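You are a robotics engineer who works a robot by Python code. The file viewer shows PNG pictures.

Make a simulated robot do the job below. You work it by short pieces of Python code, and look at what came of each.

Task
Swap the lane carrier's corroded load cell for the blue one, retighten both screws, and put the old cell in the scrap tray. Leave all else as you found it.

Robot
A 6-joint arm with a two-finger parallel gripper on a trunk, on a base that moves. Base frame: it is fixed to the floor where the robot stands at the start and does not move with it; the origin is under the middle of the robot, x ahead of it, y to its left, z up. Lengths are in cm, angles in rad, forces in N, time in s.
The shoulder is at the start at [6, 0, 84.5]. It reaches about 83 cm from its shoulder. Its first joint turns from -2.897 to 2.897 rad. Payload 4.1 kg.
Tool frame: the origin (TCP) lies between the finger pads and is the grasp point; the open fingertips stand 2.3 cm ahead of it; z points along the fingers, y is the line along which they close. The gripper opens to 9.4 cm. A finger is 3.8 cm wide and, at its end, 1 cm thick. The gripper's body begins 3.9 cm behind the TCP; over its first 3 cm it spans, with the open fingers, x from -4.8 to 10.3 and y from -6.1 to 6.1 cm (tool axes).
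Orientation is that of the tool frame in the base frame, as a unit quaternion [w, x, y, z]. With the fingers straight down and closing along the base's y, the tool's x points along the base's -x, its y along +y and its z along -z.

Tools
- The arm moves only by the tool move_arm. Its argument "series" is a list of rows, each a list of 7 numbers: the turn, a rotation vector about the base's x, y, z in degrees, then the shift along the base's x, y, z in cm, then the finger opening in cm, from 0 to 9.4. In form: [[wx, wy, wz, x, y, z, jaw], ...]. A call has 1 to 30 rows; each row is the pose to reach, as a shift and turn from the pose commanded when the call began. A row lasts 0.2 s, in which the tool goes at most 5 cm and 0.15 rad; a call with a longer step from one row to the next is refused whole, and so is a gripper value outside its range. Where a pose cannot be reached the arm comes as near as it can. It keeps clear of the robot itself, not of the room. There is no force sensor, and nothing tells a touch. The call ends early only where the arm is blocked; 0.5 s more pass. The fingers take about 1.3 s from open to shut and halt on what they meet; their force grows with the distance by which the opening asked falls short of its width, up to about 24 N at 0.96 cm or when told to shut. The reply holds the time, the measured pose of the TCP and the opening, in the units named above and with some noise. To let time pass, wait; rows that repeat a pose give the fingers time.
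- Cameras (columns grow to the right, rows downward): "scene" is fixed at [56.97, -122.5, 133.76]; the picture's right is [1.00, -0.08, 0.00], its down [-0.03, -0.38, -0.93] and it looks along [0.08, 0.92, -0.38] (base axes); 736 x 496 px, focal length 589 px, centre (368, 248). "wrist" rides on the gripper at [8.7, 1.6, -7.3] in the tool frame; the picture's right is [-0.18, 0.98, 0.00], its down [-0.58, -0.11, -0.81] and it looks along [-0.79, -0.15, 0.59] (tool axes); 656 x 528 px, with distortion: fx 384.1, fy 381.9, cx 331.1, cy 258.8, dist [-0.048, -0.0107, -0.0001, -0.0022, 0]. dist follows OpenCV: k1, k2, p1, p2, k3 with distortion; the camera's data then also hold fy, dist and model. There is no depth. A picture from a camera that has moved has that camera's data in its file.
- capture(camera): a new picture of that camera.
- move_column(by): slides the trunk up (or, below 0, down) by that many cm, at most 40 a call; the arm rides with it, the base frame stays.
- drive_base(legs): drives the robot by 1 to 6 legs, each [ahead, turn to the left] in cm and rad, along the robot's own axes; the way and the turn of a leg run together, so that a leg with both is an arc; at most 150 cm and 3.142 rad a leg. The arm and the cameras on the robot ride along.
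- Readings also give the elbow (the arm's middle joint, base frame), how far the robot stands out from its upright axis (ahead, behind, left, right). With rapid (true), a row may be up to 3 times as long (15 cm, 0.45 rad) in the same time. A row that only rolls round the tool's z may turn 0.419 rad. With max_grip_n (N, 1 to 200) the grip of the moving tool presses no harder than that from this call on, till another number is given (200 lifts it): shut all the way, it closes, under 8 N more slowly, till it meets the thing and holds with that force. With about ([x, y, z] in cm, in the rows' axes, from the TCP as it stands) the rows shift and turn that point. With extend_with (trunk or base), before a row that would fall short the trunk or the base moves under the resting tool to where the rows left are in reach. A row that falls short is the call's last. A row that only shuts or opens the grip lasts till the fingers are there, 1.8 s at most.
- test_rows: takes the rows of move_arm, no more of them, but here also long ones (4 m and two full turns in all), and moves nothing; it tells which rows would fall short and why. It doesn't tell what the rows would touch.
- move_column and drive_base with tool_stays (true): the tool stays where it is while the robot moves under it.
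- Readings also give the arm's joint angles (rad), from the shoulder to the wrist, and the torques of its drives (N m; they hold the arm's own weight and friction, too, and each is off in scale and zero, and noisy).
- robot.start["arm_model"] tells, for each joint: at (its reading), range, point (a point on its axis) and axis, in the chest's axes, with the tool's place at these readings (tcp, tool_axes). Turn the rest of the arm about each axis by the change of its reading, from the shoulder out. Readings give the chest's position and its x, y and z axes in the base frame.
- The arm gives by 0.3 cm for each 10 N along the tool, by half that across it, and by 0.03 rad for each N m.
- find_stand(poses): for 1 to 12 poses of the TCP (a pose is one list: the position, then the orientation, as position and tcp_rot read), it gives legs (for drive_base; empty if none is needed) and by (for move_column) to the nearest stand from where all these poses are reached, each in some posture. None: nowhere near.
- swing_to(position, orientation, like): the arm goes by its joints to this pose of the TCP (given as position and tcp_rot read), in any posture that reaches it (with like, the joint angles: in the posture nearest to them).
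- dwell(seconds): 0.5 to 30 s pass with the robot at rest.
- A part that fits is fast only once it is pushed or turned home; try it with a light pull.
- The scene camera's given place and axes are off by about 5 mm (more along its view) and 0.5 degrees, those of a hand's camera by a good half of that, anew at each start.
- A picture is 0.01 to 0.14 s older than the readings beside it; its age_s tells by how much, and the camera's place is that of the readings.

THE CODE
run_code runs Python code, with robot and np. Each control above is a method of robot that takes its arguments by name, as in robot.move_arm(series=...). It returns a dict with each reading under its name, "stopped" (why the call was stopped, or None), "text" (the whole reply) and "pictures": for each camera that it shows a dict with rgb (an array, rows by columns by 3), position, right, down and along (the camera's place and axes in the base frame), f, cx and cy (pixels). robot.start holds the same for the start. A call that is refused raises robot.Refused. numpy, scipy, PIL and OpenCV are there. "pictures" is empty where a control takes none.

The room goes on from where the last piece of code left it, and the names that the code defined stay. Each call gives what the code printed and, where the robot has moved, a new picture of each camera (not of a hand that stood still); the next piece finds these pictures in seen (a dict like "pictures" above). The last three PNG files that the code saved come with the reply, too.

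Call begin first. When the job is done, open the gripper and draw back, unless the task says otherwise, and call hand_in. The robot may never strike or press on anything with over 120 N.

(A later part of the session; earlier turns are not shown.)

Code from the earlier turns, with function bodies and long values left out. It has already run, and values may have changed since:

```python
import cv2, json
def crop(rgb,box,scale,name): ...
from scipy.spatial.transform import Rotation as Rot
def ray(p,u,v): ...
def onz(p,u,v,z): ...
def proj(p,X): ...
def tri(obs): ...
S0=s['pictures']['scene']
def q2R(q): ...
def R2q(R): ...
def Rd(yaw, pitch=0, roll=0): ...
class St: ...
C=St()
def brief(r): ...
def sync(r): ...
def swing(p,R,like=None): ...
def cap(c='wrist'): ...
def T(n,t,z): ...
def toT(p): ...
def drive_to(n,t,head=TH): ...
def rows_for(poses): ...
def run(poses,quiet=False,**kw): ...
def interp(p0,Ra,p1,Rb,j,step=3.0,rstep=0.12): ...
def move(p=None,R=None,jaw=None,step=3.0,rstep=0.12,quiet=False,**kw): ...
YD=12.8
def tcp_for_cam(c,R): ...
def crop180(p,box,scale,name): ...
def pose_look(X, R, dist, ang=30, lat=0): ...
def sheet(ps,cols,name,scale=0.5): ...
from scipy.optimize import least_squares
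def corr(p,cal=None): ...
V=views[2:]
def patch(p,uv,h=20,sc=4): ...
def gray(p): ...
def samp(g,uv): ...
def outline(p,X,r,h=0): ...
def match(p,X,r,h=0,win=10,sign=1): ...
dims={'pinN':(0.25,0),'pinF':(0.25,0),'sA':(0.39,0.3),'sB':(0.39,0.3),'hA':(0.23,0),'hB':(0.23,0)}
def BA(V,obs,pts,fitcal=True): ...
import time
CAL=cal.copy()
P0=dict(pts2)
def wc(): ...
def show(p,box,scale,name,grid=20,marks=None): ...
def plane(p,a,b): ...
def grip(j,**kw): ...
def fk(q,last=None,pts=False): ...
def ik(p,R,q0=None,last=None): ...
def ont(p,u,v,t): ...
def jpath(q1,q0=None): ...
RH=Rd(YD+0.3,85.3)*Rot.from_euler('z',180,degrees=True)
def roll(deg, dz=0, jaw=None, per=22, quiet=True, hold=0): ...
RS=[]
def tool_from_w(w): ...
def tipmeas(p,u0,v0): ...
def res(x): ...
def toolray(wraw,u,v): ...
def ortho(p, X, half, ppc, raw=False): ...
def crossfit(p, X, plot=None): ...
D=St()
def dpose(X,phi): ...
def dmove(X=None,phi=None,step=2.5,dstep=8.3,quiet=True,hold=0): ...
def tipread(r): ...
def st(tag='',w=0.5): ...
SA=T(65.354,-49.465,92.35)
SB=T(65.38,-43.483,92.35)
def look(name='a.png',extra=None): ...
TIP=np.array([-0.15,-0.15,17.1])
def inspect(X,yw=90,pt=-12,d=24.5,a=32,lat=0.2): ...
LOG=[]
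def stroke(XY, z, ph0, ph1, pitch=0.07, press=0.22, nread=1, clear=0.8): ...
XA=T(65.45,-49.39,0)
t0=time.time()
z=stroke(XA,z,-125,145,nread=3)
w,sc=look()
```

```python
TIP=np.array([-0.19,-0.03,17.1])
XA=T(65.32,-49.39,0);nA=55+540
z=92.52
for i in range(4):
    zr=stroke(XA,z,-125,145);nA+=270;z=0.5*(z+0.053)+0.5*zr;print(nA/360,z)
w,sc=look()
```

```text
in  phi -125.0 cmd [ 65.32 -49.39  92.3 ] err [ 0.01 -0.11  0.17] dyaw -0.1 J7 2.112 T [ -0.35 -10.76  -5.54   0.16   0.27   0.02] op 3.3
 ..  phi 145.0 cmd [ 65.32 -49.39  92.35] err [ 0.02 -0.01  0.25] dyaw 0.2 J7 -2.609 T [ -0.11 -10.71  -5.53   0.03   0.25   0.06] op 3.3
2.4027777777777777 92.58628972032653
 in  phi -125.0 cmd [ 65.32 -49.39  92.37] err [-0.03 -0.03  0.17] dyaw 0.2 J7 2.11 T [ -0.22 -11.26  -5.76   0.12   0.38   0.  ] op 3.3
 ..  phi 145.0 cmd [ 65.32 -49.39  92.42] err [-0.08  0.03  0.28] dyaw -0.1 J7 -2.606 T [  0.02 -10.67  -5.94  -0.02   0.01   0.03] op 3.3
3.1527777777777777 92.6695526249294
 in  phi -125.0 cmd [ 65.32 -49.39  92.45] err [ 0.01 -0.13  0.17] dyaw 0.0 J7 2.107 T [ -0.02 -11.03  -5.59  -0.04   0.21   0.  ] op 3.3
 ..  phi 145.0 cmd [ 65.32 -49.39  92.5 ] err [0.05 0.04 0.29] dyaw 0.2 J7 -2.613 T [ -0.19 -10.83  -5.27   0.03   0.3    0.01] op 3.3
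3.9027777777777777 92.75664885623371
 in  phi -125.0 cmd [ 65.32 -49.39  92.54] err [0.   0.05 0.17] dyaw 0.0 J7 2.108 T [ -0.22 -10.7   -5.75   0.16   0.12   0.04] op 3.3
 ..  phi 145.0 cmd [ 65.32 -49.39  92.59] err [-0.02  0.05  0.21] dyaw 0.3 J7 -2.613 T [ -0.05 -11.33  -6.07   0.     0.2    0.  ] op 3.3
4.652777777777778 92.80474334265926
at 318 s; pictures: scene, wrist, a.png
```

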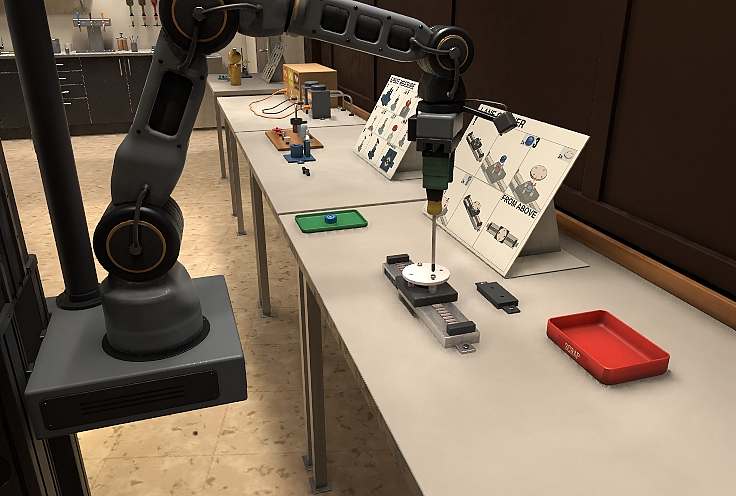

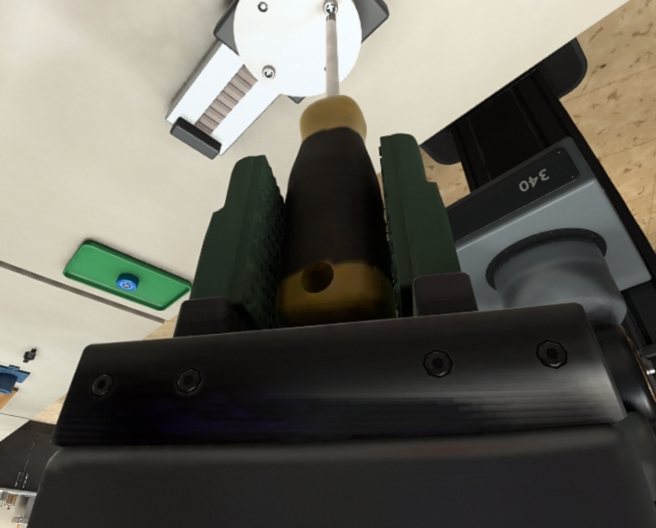

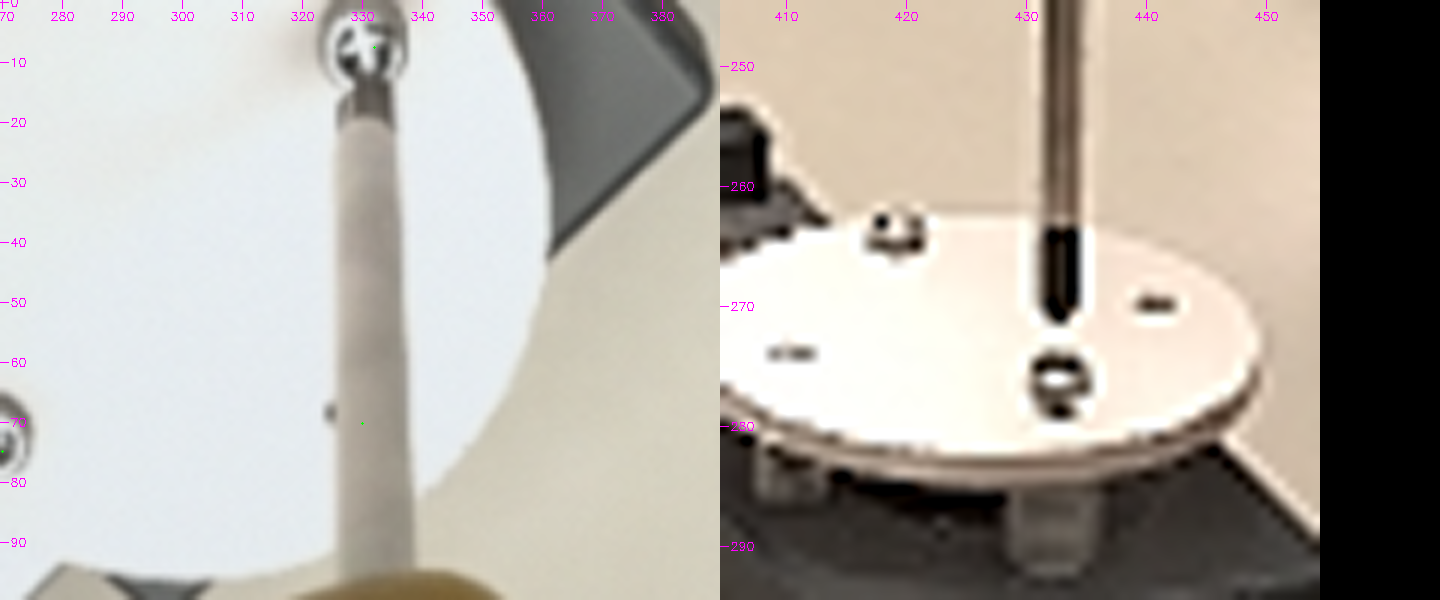

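```python
SH=[sc]
for i in range(2):
    zr=stroke(XA,z,-125,145,pitch=0.08,press=0.18);nA+=270;z=0.5*(z+0.06)+0.5*zr;print(nA/360,z)
    robot.dwell(seconds=0.5);SH.append(cap('scene'))
def strip(L,name='a.png',box=(424,256,442,286)):
    sheet([show(p,box,14,None,grid=5) for p in L],len(L),name,1)
strip([S0]+SH)
```

```text
in  phi -125.0 cmd [ 65.32 -49.39  92.62] err [-0.05 -0.02  0.03] dyaw 0.0 J7 2.108 T [ -0.17 -11.74  -6.35   0.08   0.11   0.  ] op 3.3
 ..  phi 145.0 cmd [ 65.32 -49.39  92.68] err [ 0.03 -0.07 -0.01] dyaw 0.2 J7 -2.613 T [ -0.01 -11.44  -6.41  -0.04  -0.04   0.03] op 3.3
5.402777777777778 92.76727834720215
 in  phi -125.0 cmd [ 65.32 -49.39  92.59] err [-0.12  0.02  0.2 ] dyaw 0.3 J7 2.108 T [  0.03 -10.64  -6.     0.03  -0.04   0.02] op 3.31
 ..  phi 145.0 cmd [ 65.32 -49.39  92.65] err [0.07 0.09 0.18] dyaw 0.3 J7 -2.611 T [ -0.26 -11.56  -6.41   0.08  -0.02   0.03] op 3.31
6.152777777777778 92.82854537412246
at 356 s; pictures: scene, wrist, a.png
```

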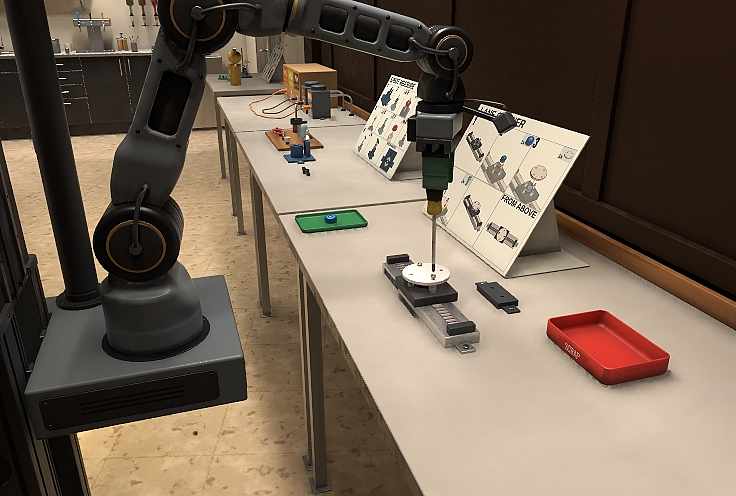

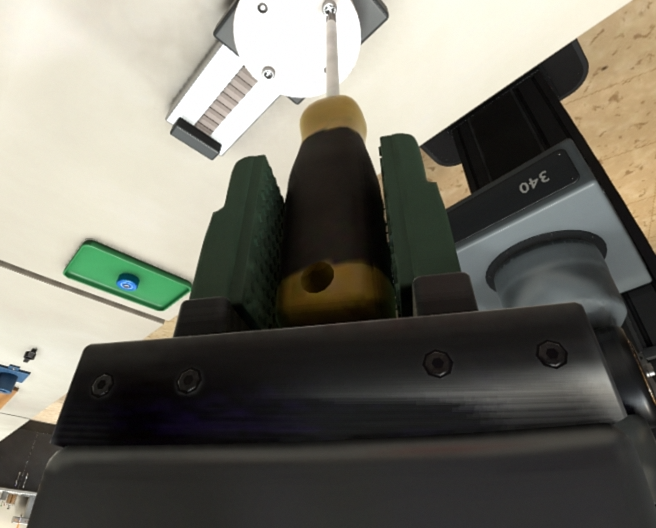

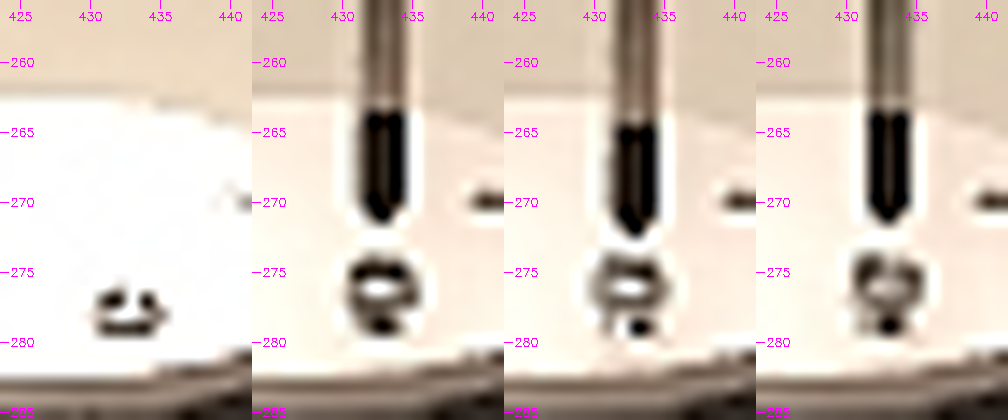

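```python
XB=T(65.345,-43.41,0)
dmove(XA+[0,0,95]);dmove(XB+[0,0,95],-91.2)
dmove(XB+[0,0,93.0],step=1);st()
dmove(XB+[0,0,92.6],step=0.15);st()
dmove(XB+[0,0,92.05],step=0.15);r=st()
assert tipread(r)[2]<92.52
for ph in(-88,-85,-82,-78,-70):
    dmove(XB+[0,0,92.05],ph,dstep=3);r=st()
dmove(XB+[0,0,92.2],145);r=st();z=tipread(r)[2]
dmove(XB+[0,0,93.25],step=0.3);nB=236
robot.dwell(seconds=0.5);SHB=[cap('scene')]
strip([S0]+SHB,box=(410,243,428,273))
```

```text
phi -91.2 cmd [ 65.34 -43.41  93.  ] err [ 0.07  0.01 -0.05] dyaw 0.4 J7 1.655 T [  0.07 -13.25  -7.62   0.04   0.     0.04] op 3.31
 phi -91.2 cmd [ 65.34 -43.41  92.6 ] err [ 0.06 -0.07 -0.04] dyaw 0.4 J7 1.655 T [  0.07 -13.31  -7.71   0.04   0.02   0.03] op 3.31
 phi -91.2 cmd [ 65.34 -43.41  92.05] err [-0.02  0.03  0.37] dyaw 0.3 J7 1.653 T [-0.17 -9.87 -4.96 -0.03  0.08  0.02] op 3.31
 phi -88.0 cmd [ 65.34 -43.41  92.05] err [-0.01 -0.04  0.38] dyaw -0.1 J7 1.604 T [ 0.38 -9.93 -5.   -0.25  0.09  0.02] op 3.31
 phi -85.0 cmd [ 65.34 -43.41  92.05] err [-0.01 -0.08  0.38] dyaw -0.1 J7 1.55 T [ 0.07 -9.77 -5.07  0.03  0.15  0.06] op 3.31
 phi -82.0 cmd [ 65.34 -43.41  92.05] err [-0.05 -0.05  0.38] dyaw -0.0 J7 1.499 T [ 0.02 -9.79 -5.12  0.   -0.03  0.03] op 3.31
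 phi -78.0 cmd [ 65.34 -43.41  92.05] err [-0.04 -0.    0.23] dyaw -0.1 J7 1.428 T [-0.13 -9.77 -4.92  0.11  0.24  0.01] op 3.31
 phi -70.0 cmd [ 65.34 -43.41  92.05] err [-0.02  0.01  0.23] dyaw -0.3 J7 1.293 T [ 0.1  -9.64 -5.09  0.03 -0.02 -0.01] op 3.31
 phi 145.0 cmd [ 65.34 -43.41  92.2 ] err [ 0.05 -0.04  0.33] dyaw -0.1 J7 -2.473 T [ -0.13 -10.97  -5.9   -0.09  -0.17   0.03] op 3.31
at 381 s; pictures: scene, wrist, a.png
```

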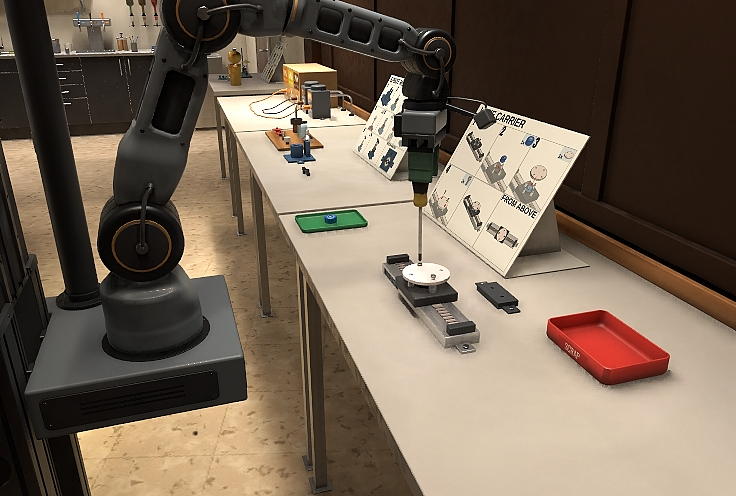

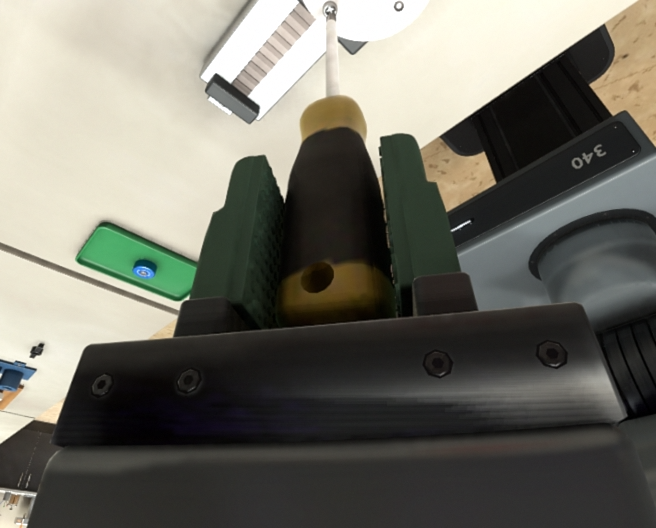

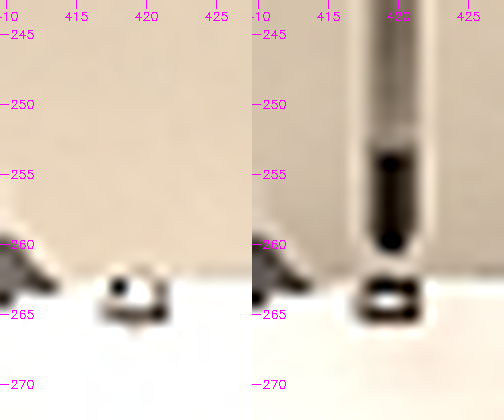

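```python
z=92.44
for i in range(7):
    zr=stroke(XB,z,-125,145,pitch=0.08,press=0.2);nB+=270;z=min(0.6*(z+0.06)+0.4*zr,92.8);print(nB/360,z)
    robot.dwell(seconds=0.5);SHB.append(cap('scene'))
sheet([show(p,(412,250,426,270),12,None,grid=5) for p in [S0]+SHB],9,'a.png',1)
```

```text
in  phi -125.0 cmd [ 65.34 -43.41  92.24] err [ 0.11 -0.01  0.07] dyaw 0.3 J7 2.238 T [ -0.08 -10.85  -5.59   0.06   0.21   0.01] op 3.31
 ..  phi 145.0 cmd [ 65.34 -43.41  92.3 ] err [-0.02  0.02  0.2 ] dyaw 0.3 J7 -2.477 T [  0.12 -10.57  -5.72  -0.02   0.02   0.06] op 3.31
1.4055555555555554 92.4999249604171
 in  phi -125.0 cmd [ 65.34 -43.41  92.3 ] err [ 0.03 -0.02  0.12] dyaw 0.2 J7 2.241 T [  0.06 -10.93  -5.87  -0.13   0.     0.01] op 3.31
 ..  phi 145.0 cmd [ 65.34 -43.41  92.36] err [-0.04  0.05  0.18] dyaw 0.3 J7 -2.478 T [  0.05 -10.8   -5.81  -0.02  -0.06   0.01] op 3.31
2.1555555555555554 92.55210435142143
 in  phi -125.0 cmd [ 65.34 -43.41  92.35] err [-0.02 -0.    0.24] dyaw 0.4 J7 2.238 T [ -0.24 -11.01  -5.74   0.08   0.1    0.03] op 3.31
 ..  phi 145.0 cmd [ 65.34 -43.41  92.41] err [0.1  0.04 0.2 ] dyaw 0.2 J7 -2.478 T [ -0.17 -10.93  -6.1    0.    -0.04   0.02] op 3.31
2.9055555555555554 92.61142240158216
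 in  phi -125.0 cmd [ 65.34 -43.41  92.41] err [-0.05  0.08  0.22] dyaw 0.2 J7 2.236 T [  0.52 -11.23  -5.97  -0.26   0.04   0.01] op 3.31
 ..  phi 145.0 cmd [ 65.34 -43.41  92.47] err [0.03 0.1  0.12] dyaw 0.1 J7 -2.477 T [  0.11 -11.01  -5.91  -0.25   0.05  -0.02] op 3.31
3.6555555555555554 92.63900403615463
 in  phi -125.0 cmd [ 65.34 -43.41  92.44] err [-0.04  0.04  0.31] dyaw 0.2 J7 2.241 T [ -0.08 -10.93  -5.71  -0.02   0.03   0.02] op 3.31
 ..  phi 145.0 cmd [ 65.34 -43.41  92.5 ] err [0.09 0.07 0.2 ] dyaw 0.1 J7 -2.478 T [  0.21 -10.18  -5.16  -0.2   -0.03   0.06] op 3.31
4.405555555555556 92.69970161648243
 in  phi -125.0 cmd [ 65.34 -43.41  92.5 ] err [0.07 0.15 0.18] dyaw 0.2 J7 2.239 T [  0.25 -10.9   -5.87  -0.07  -0.01   0.02] op 3.31
 ..  phi 145.0 cmd [ 65.34 -43.41  92.56] err [0.17 0.   0.19] dyaw -0.1 J7 -2.471 T [ -0.02 -10.79  -5.84  -0.02  -0.05  -0.01] op 3.31
5.155555555555556 92.75567107337847
 in  phi -125.0 cmd [ 65.34 -43.41  92.56] err [0.07 0.05 0.13] dyaw 0.3 J7 2.238 T [  0.21 -10.8   -6.03  -0.16  -0.01   0.01] op 3.31
 ..  phi 145.0 cmd [ 65.34 -43.41  92.62] err [0.15 0.04 0.08] dyaw 0.3 J7 -2.477 T [ -0.36 -10.77  -5.89   0.16  -0.09   0.05] op 3.31
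5.905555555555556 92.76932760444419
at 515 s; pictures: scene, wrist, a.png
```

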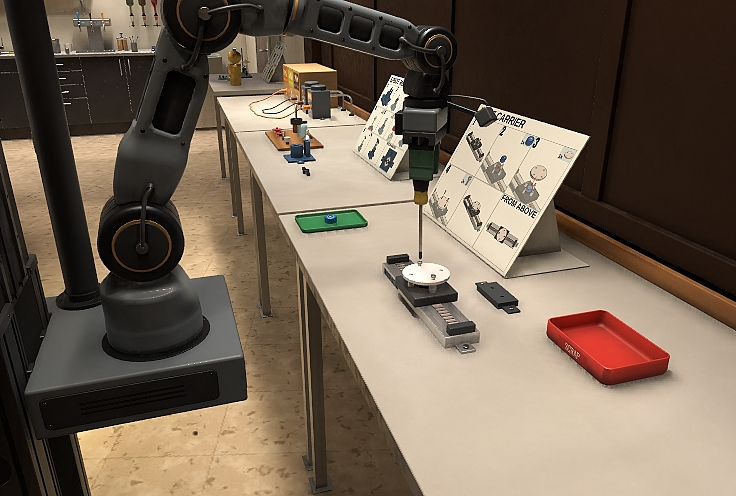

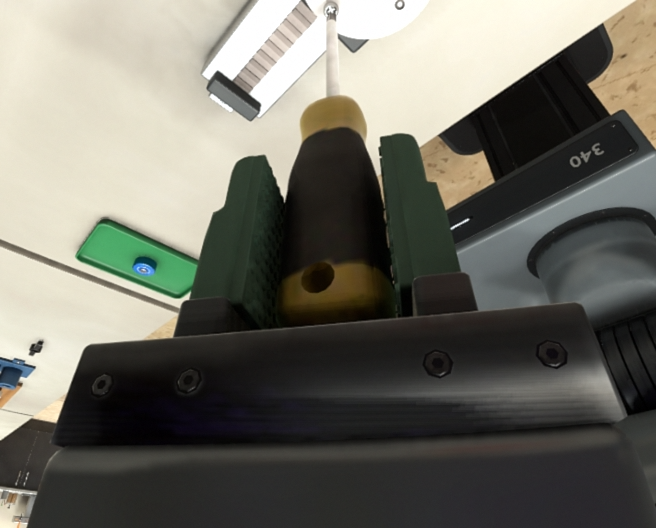

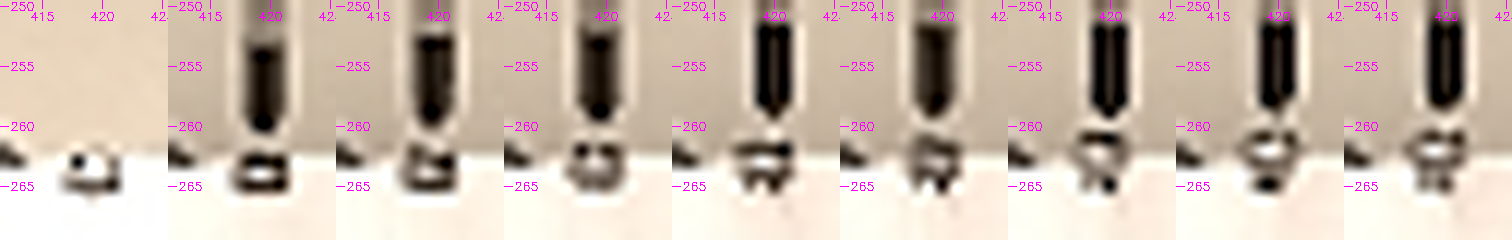

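```python
dmove(XB+[0,0,97],step=1.5);dmove(XB+[0,0,97],0)
def driver_to_edge():
    move(T(57,-74,115),Rd(YD-35,0),quiet=True)
    q,e=ik(T(49.8,-78.05,113),RH,[1.2,.3,0,2.1,1.8,1.3,0.6]);assert e<0.01
    path=jpath(q);assert min((p+R.apply(TIP))[2] for p,R,_ in path)>93
    run(path,quiet=True);move(T(49.8,-78.05,113),RH,quiet=True)
    move(T(49.8,-78.05,90),RH,step=2.5,quiet=True);r=robot.dwell(seconds=0.5);brief(r)
    move(T(49.8,-78.05,88.5),RH,step=0.5,quiet=True);r=robot.dwell(seconds=0.5);brief(r)
    move(T(49.8,-78.05,88.15),RH,step=0.2,quiet=True);r=robot.dwell(seconds=0.5);brief(r)
driver_to_edge()
```

```text
t 531.3 pos [65.89, -64.98, 90.07] q [-0.078, 0.73, 0.085, 0.674] open 3.31 stop None
   J [1.237, 0.78, 0.0, 2.187, 1.888, 1.435, 0.166] T [-0.18, -14.99, -0.01, -2.85, 0.22, 1.3, 0.04] base [24.72, -41.98, 0.24] chest [24.62, -41.85, 104.33]
t 532.9 pos [65.77, -65.14, 88.44] q [-0.078, 0.73, 0.085, 0.674] open 3.31 stop None
   J [1.241, 0.833, 0.0, 2.162, 1.888, 1.443, 0.138] T [-0.06, -15.06, -0.13, -2.51, 0.17, 1.32, 0.0] base [24.72, -41.98, 0.24] chest [24.61, -41.85, 104.34]
t 534.2 pos [65.84, -65.14, 88.22] q [-0.079, 0.73, 0.086, 0.673] open 3.31 stop None
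   J [1.241, 0.845, 0.0, 2.157, 1.89, 1.445, 0.133] T [-0.09, -15.18, -0.24, -2.49, 0.17, 1.32, 0.02] base [24.72, -41.98, 0.24] chest [24.61, -41.85, 104.34]
at 534 s; pictures: scene, wrist
```

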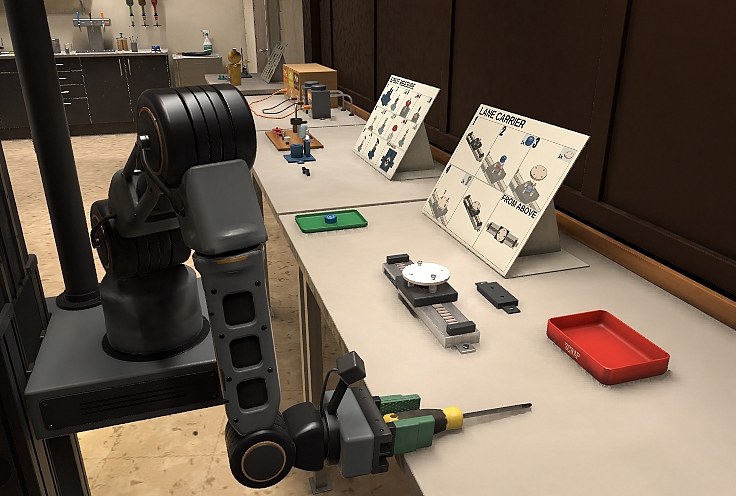

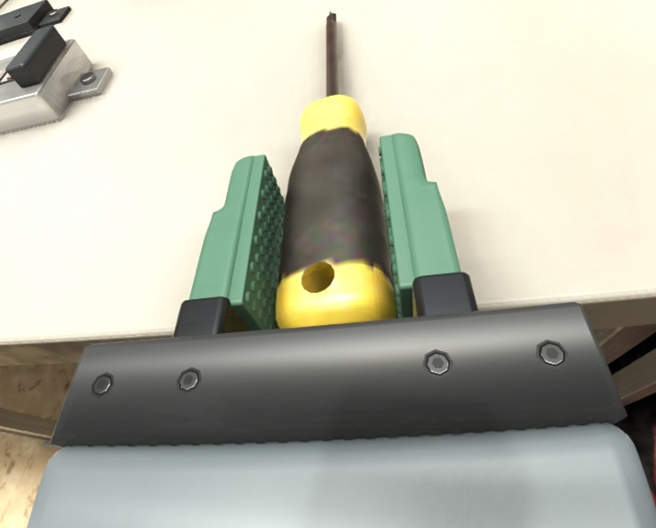

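```python
def release_edge():
    for z in(88.08,88.0,87.93):
        move(T(49.8,-78.05,z),RH,quiet=True);r=robot.dwell(seconds=0.5);print(z,r['position'],r['joint torques'])
        if r['joint torques'][5]<1.05:break
    grip(3.8);robot.dwell(seconds=1);grip(6)
    move(T(49.8,-78.05,88.6),RH,quiet=True);w=wc()
    move(T(44,-78.05,89.5),RH,step=1.5,quiet=True);move(T(44,-78.05,96),RH,quiet=True);move(T(48,-78.2,102),RH,jaw=9.4,quiet=True)
    return w
w=release_edge();show(w,(180,0,500,330),2,'a.png');
```

```text
88.08 [65.84, -65.15, 88.2] [-0.01, -14.77, -0.24, -2.61, 0.19, 1.25, 0.0]
88.0 [65.83, -65.15, 88.18] [-0.08, -13.73, -0.27, -2.01, 0.16, 0.59, 0.04]
t 537.5 pos [65.83, -65.2, 87.96] q [-0.079, 0.729, 0.085, 0.675] open 3.81 stop None
   J [1.241, 0.848, 0.0, 2.154, 1.89, 1.449, 0.133] T [-0.39, -13.41, -0.06, -1.94, 0.07, 0.51, -0.04] base [24.72, -41.98, 0.24] chest [24.59, -41.84, 104.34]
t 539.9 pos [65.73, -65.23, 88.07] q [-0.078, 0.728, 0.084, 0.676] open 5.95 stop None
   J [1.243, 0.852, 0.0, 2.152, 1.892, 1.452, 0.131] T [-0.78, -13.19, -0.24, -1.39, -0.24, 0.62, 0.0] base [24.72, -41.98, 0.238] chest [24.59, -41.86, 104.34]
at 544 s; pictures: scene, wrist, a.png
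```

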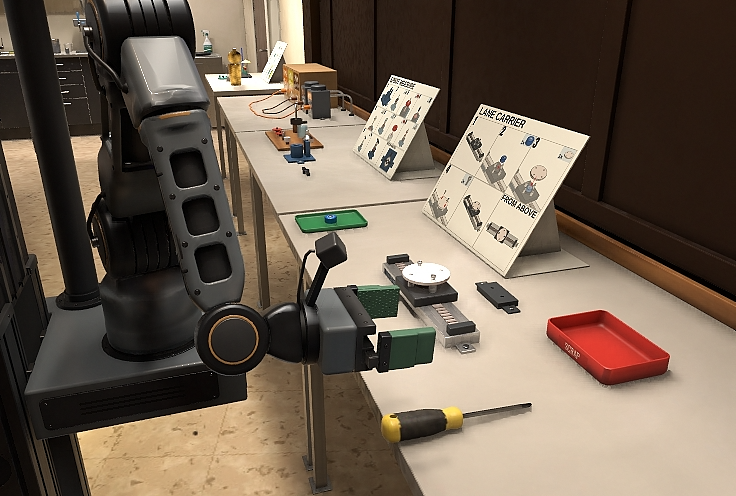

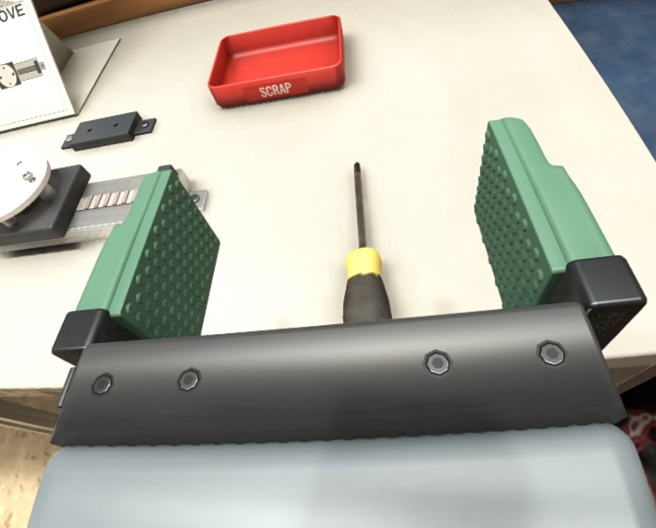

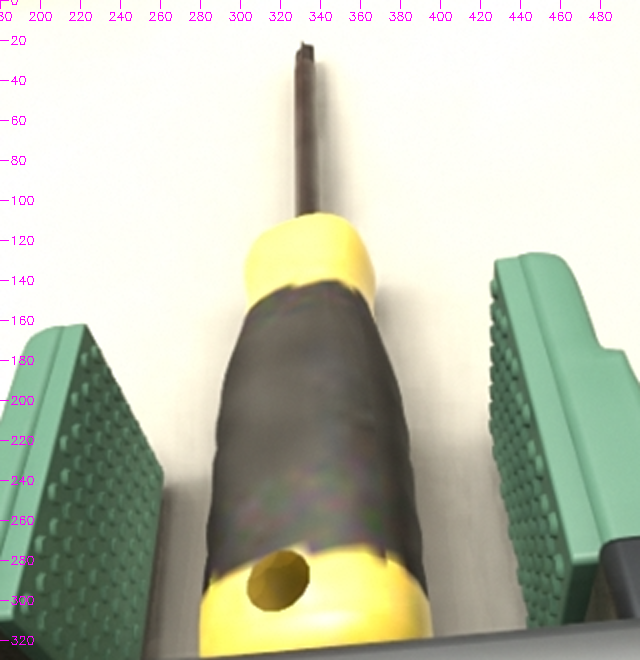

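```python
def hand_upright():
    q,e=ik(T(57,-70,104),Rd(YD-30,0),[.7,.3,0,1.5,0,1.4,0]);assert e<0.01
    path=jpath(q);assert min(p[2] for p,R,_ in path)>96
    run(path,quiet=True);move(T(57,-70,104),Rd(YD-30,0),quiet=True)
hand_upright()
V2=[]
PC=T(65.37,-46.47,92)
plan=[(-30,-5,16,33),(-90,0,15,33),(-150,0,15,33),(-120,-12,20,33),(-60,0,25,25),(0,0,15,33),(0,0,28,24),(45,-8,15,33),(90,0,15,33),(90,0,28,24),(150,0,15,33),(120,-12,20,33),(60,0,21,28)]
for yw,pt,d,a in plan:
    R=Rd(YD+yw,pt);p=pose_look(PC,R,d,a);p[2]=max(p[2],96.2)
    r=move(p,R,quiet=True)
    if r['stopped']:break
    robot.dwell(seconds=0.5)
    V2.append(cap())
r=move(T(63,-46.47,100),Rd(YD,0))
sheet([v['rgb'][:300,100:560] for v in V2],4,'a.png',0.8)
```

```text
t 583.1 pos [71.8, -31.3, 99.89] q [-0.001, -0.112, 0.994, -0.002] open 9.4 stop None
   J [0.016, 0.286, 0.0, 1.871, -0.003, 0.988, -0.005] T [-0.13, -12.94, -0.23, -6.05, 0.02, -0.05, -0.02] base [24.72, -41.98, 0.24] chest [24.61, -41.83, 104.34]
at 583 s; pictures: scene, wrist, a.png
```

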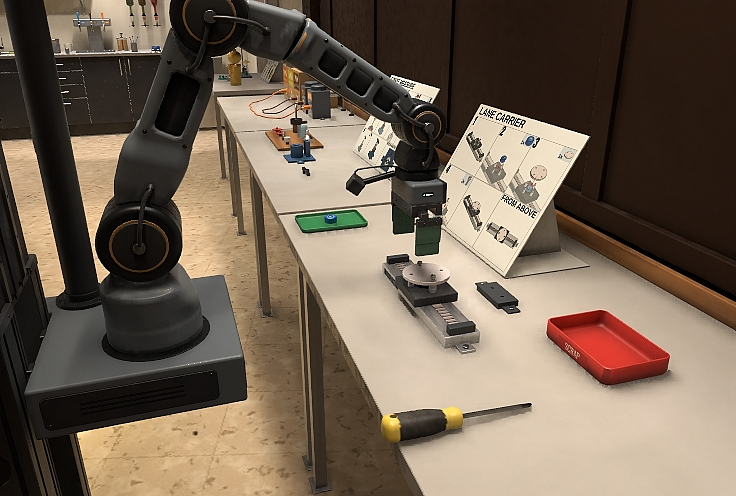

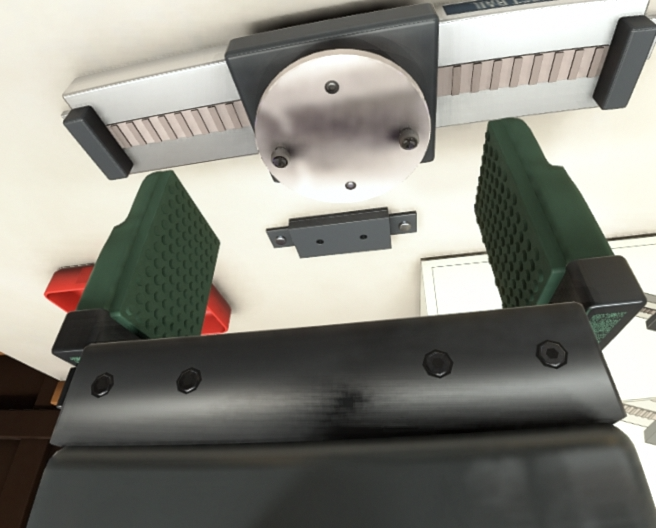

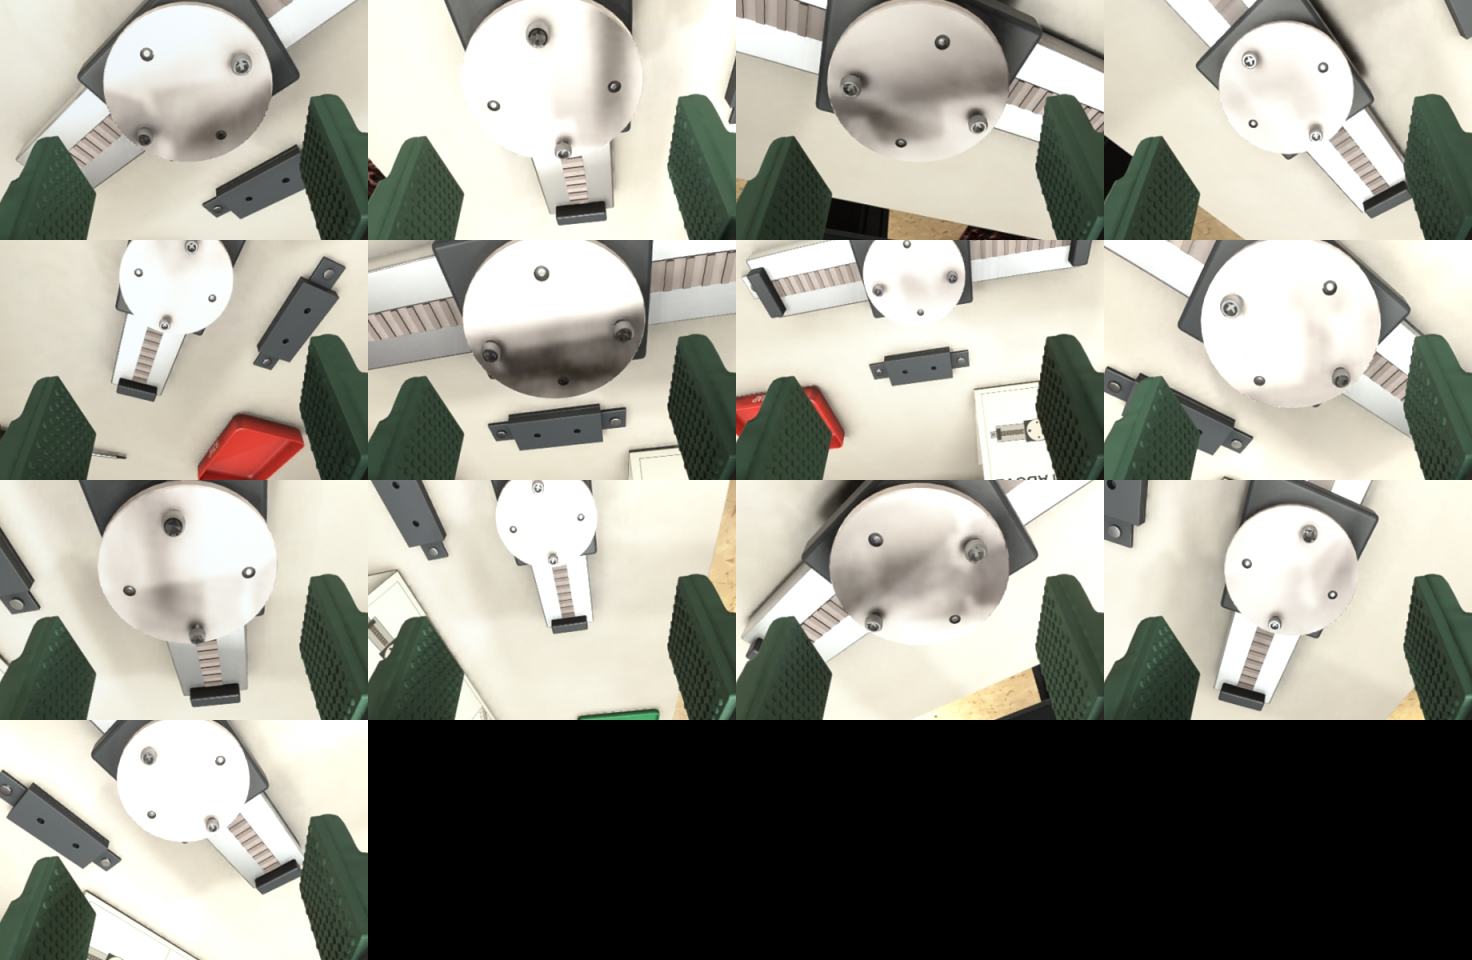

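```python
def BA(V,obs,pts,fitcal=True,sig=(.055,.0015)):
    keys=list(pts);nv=len(V);nk=len(keys)
    ii=np.array([o[0] for o in obs]);kk=np.array([keys.index(o[1]) for o in obs]);UV=np.array([o[2] for o in obs])
    Ms=Rot.from_matrix(np.array([np.stack([v['right'],v['down'],v['along']],1) for v in V]));Ps=np.array([v['position'] for v in V])
    v=V[0];K=np.array([[v['f'],0,v['cx']],[0,v['fy'],v['cy']],[0,0,1]]);dist=np.array(v['dist'],float)
    def res(x):
        cal=x[:6] if fitcal else CAL;P=x[6:6+3*nk].reshape(-1,3);E=x[6+3*nk:].reshape(-1,6)
        e=cal+E;pos=Ps+Ms.apply(e[:,:3]);M=Ms*Rot.from_rotvec(e[:,3:])
        c=M[ii].inv().apply(P[kk]-pos[ii]);uv=cv2.projectPoints(c,np.zeros(3),np.zeros(3),K,dist)[0][:,0]
        return np.r_[((uv-UV)/0.3).ravel(),(E/np.repeat(sig,3)).ravel(),x[:6]/np.array([.3,.3,.3,.006,.006,.006])]
    x0=np.r_[CAL,np.ravel([pts[k] for k in keys]),np.zeros(6*nv)]
    f=least_squares(res,x0,loss='soft_l1',x_scale='jac')
    cov=np.linalg.inv(f.jac.T@f.jac)
    print('cal',f.x[:3],f.x[3:6]*1000,'sd',np.sqrt(np.diag(cov))[:6]*[1,1,1,1e3,1e3,1e3]);print('px med',np.median(np.abs(f.fun[:2*len(obs)]))*0.3,np.abs(f.fun[:2*len(obs)]).max()*.3)
    E=f.x[6+3*nk:].reshape(-1,6);print('E rms',E.std(0)*[1,1,1,1000,1000,1000])
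    return f.x[:6],dict(zip(keys,f.x[6:6+3*nk].reshape(-1,3))),E
VV=V+V2;pts=dict(P0);pts['pinN2']=P0['pinN'];pts['pinF2']=P0['pinF'];dims['pinN2']=dims['pinF2']=dims['pinN']
obs=[]
for i,v in enumerate(VV):
    for k in (['pinN','pinF','sA','sB','hA','hB'] if i<len(V) else ['pinN2','pinF2','hA','hB']):
        u=proj(corr(v),pts[k])[0]
        if not(12<u[0]<640 and 6<u[1]<320):continue
        uv,sc_=match(corr(v),pts[k],*dims[k],win=7)
        if sc_>4.3:obs.append((i,k,uv,sc_))
cal,P1,E=BA(VV,obs,pts)
for k,v in P1.items():print(k,toT(v))
CAL=cal.copy()
for uv in[(329.3,13.3),(331,95)]:
    o,d=toolray(RS[3][2],*uv);print([ (o+d*(z-o[2])/d[2]).round(3) for z in((16.9,17.2) if uv[1]<50 else (8,))])
VC=[corr(v,cal+e) for v,e in zip(VV,E)]
PC=(P1['pinN2']+P1['pinF2'])/2
ims=[]
for i in(len(V)+5,len(V)+8):
    v=VC[i];an=np.linspace(0,2*np.pi,60);ring=np.stack([np.cos(an),np.sin(an),0*an],1)
    ims.append(show(v,(190,0,470,230),2.5,None,marks=np.vstack([proj(v,PC+4*ring),proj(v,PC+4*ring-[0,0,0.4])])))
sheet(ims,2,'a.png',1)
```

```text
cal [-0.103 -0.116 -0.058] [-0.051  3.546  1.217] sd [0.039 0.068 0.098 1.585 2.759 2.497]
px med 0.14327867507455494 2.165738033091799
E rms [0.049 0.051 0.062 0.647 0.836 0.756]
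pinN [ 62.556 -46.443  92.032]
pinF [ 68.173 -46.467  92.039]
sA [ 65.393 -49.502  92.111]
sB [ 65.393 -43.451  92.111]
hA [ 78.362 -50.328  87.243]
hB [ 78.417 -46.73   87.202]
pinN2 [ 62.543 -46.44   92.028]
pinF2 [ 68.195 -46.461  92.015]
[array([-0.008, -0.175, 16.9  ]), array([-0.118, -0.195, 17.2  ])]
[array([ 0.037, -0.104,  8.   ])]
at 583 s; pictures: a.png
```

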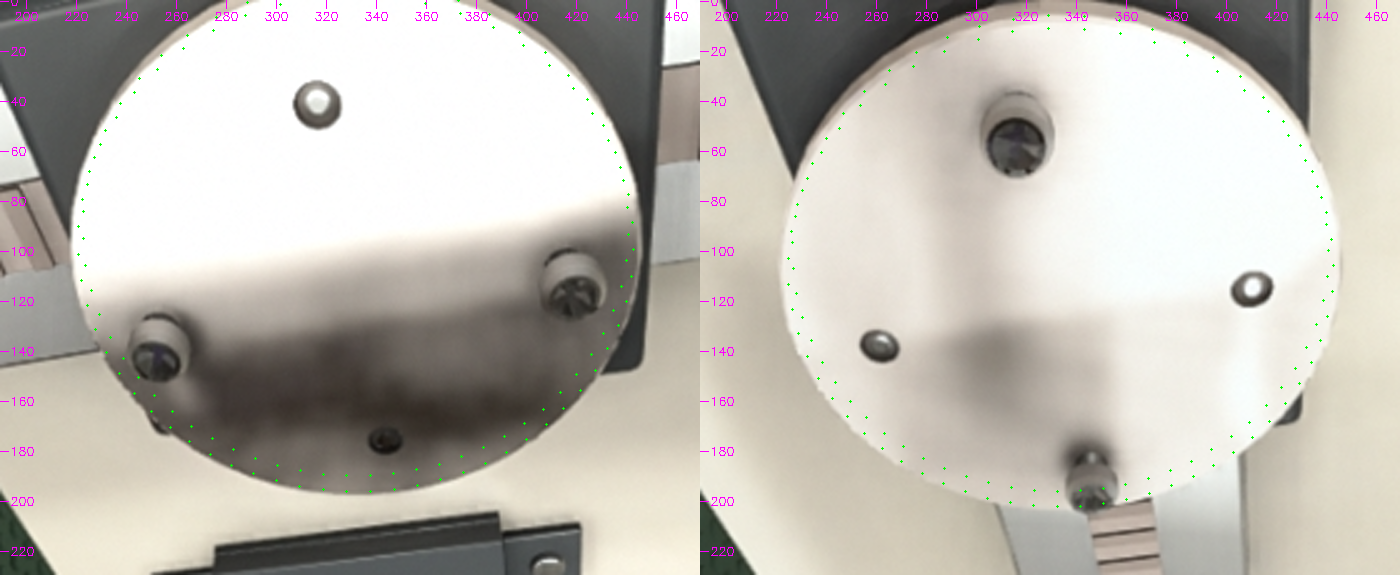

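```python
PG=T(65.35,-46.42,93.15)
move(PG+[0,0,3],Rd(YD,0),quiet=True);move(PG,step=0.7,quiet=True);r=robot.dwell(seconds=0.5);brief(r)
K0=cap()
grip(8.6);grip(0)
K1=cap()
show(K0,(100,80,580,340),2.5,'a.png');show(K1,(100,80,580,340),2.5,'b.png');
```

```text
t 586.0 pos [74.05, -30.74, 93.23] q [-0.001, -0.114, 0.994, -0.001] open 9.4 stop None
   J [0.016, 0.464, 0.0, 1.838, -0.003, 0.843, -0.007] T [0.13, -14.46, -0.1, -6.1, 0.0, 0.07, 0.02] base [24.72, -41.98, 0.24] chest [24.61, -41.84, 104.34]
t 587.1 pos [74.05, -30.74, 93.22] q [-0.001, -0.114, 0.994, -0.001] open 8.58 stop None
   J [0.016, 0.464, 0.0, 1.838, -0.003, 0.843, -0.007] T [0.03, -14.24, -0.15, -6.06, 0.0, 0.02, 0.05] base [24.72, -41.98, 0.24] chest [24.61, -41.84, 104.34]
t 588.9 pos [74.05, -30.73, 93.22] q [-0.001, -0.114, 0.994, -0.001] open 8.08 stop None
   J [0.016, 0.464, 0.0, 1.838, -0.003, 0.841, -0.007] T [-0.06, -14.19, -0.07, -6.05, 0.01, 0.02, 0.05] base [24.72, -41.98, 0.24] chest [24.61, -41.84, 104.34]
at 589 s; pictures: scene, wrist, a.png, b.png
```

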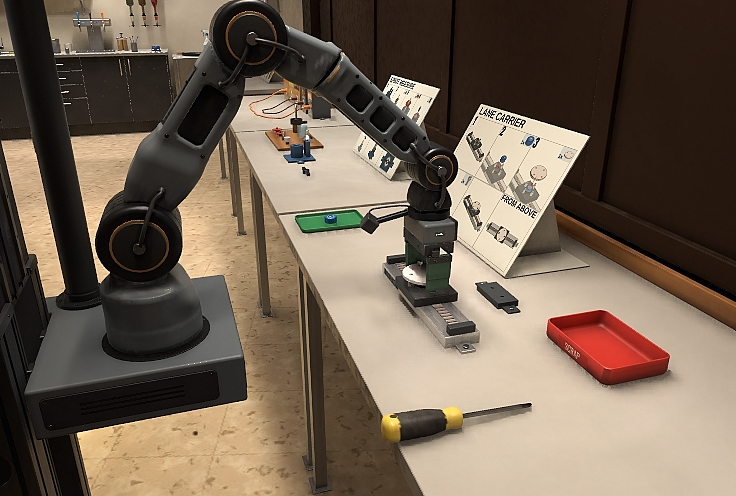

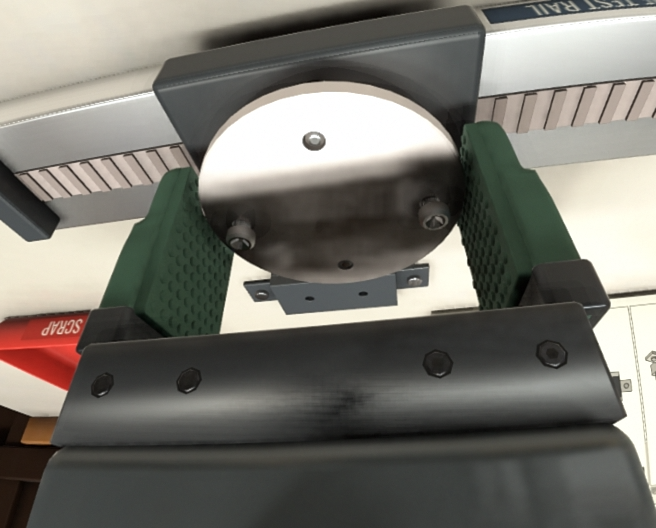

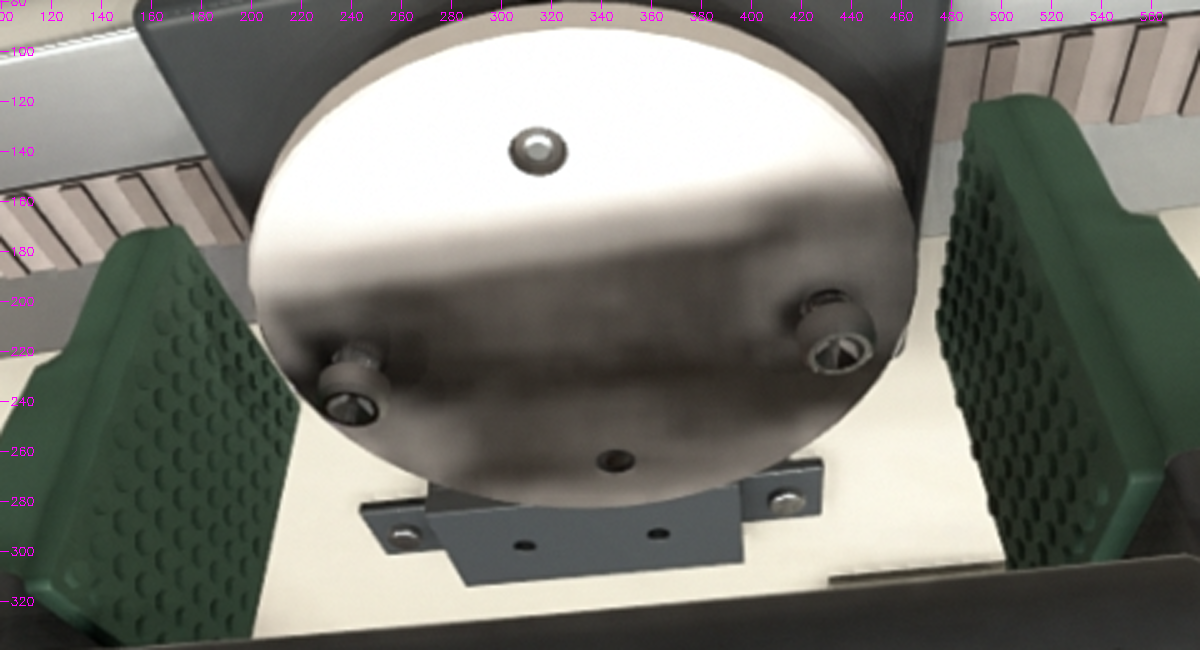

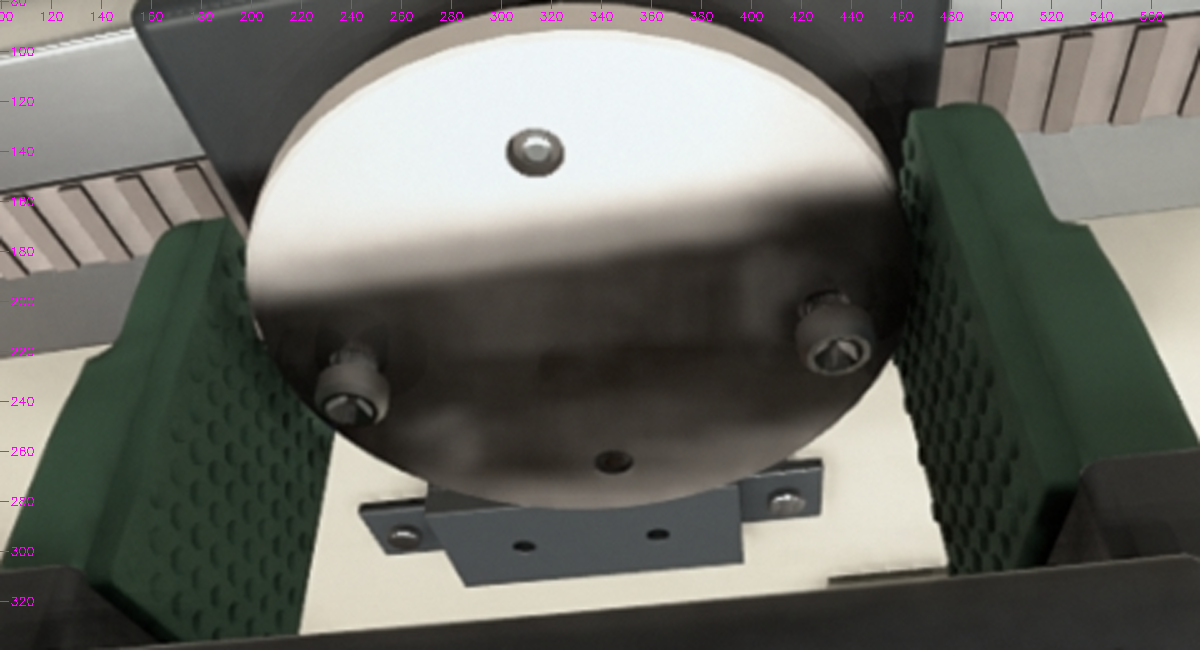

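```python
KS=[]
for dz in(0.25,0.5,0.8,1.2,2.5):
    move(PG+[0,0,dz],step=0.3,quiet=True);r=robot.dwell(seconds=0.5);print(dz,toT(np.array(r['position'])),r['joint torques']);KS.append(cap())
    if r['joint torques'][1]<-19:break
sheet([show(k,(180,70,490,300),2,None) for k in KS[1:]],2,'a.png',1)
```

```text
0.25 [ 65.372 -46.365  93.16 ] [-0.22, -14.33, -0.21, -6.2, 0.0, 0.0, 0.04]
0.5 [ 65.469 -46.48   93.56 ] [-0.31, -14.33, -0.01, -6.33, 0.01, 0.02, 0.02]
0.8 [ 65.38  -46.377  93.85 ] [0.02, -14.41, -0.19, -6.24, -0.02, 0.01, 0.04]
1.2 [ 65.387 -46.389  94.33 ] [-0.11, -14.21, -0.09, -6.35, 0.04, 0.03, 0.04]
2.5 [ 65.394 -46.36   95.65 ] [-0.03, -13.78, -0.06, -6.39, 0.01, 0.03, 0.02]
at 595 s; pictures: scene, wrist, a.png
```

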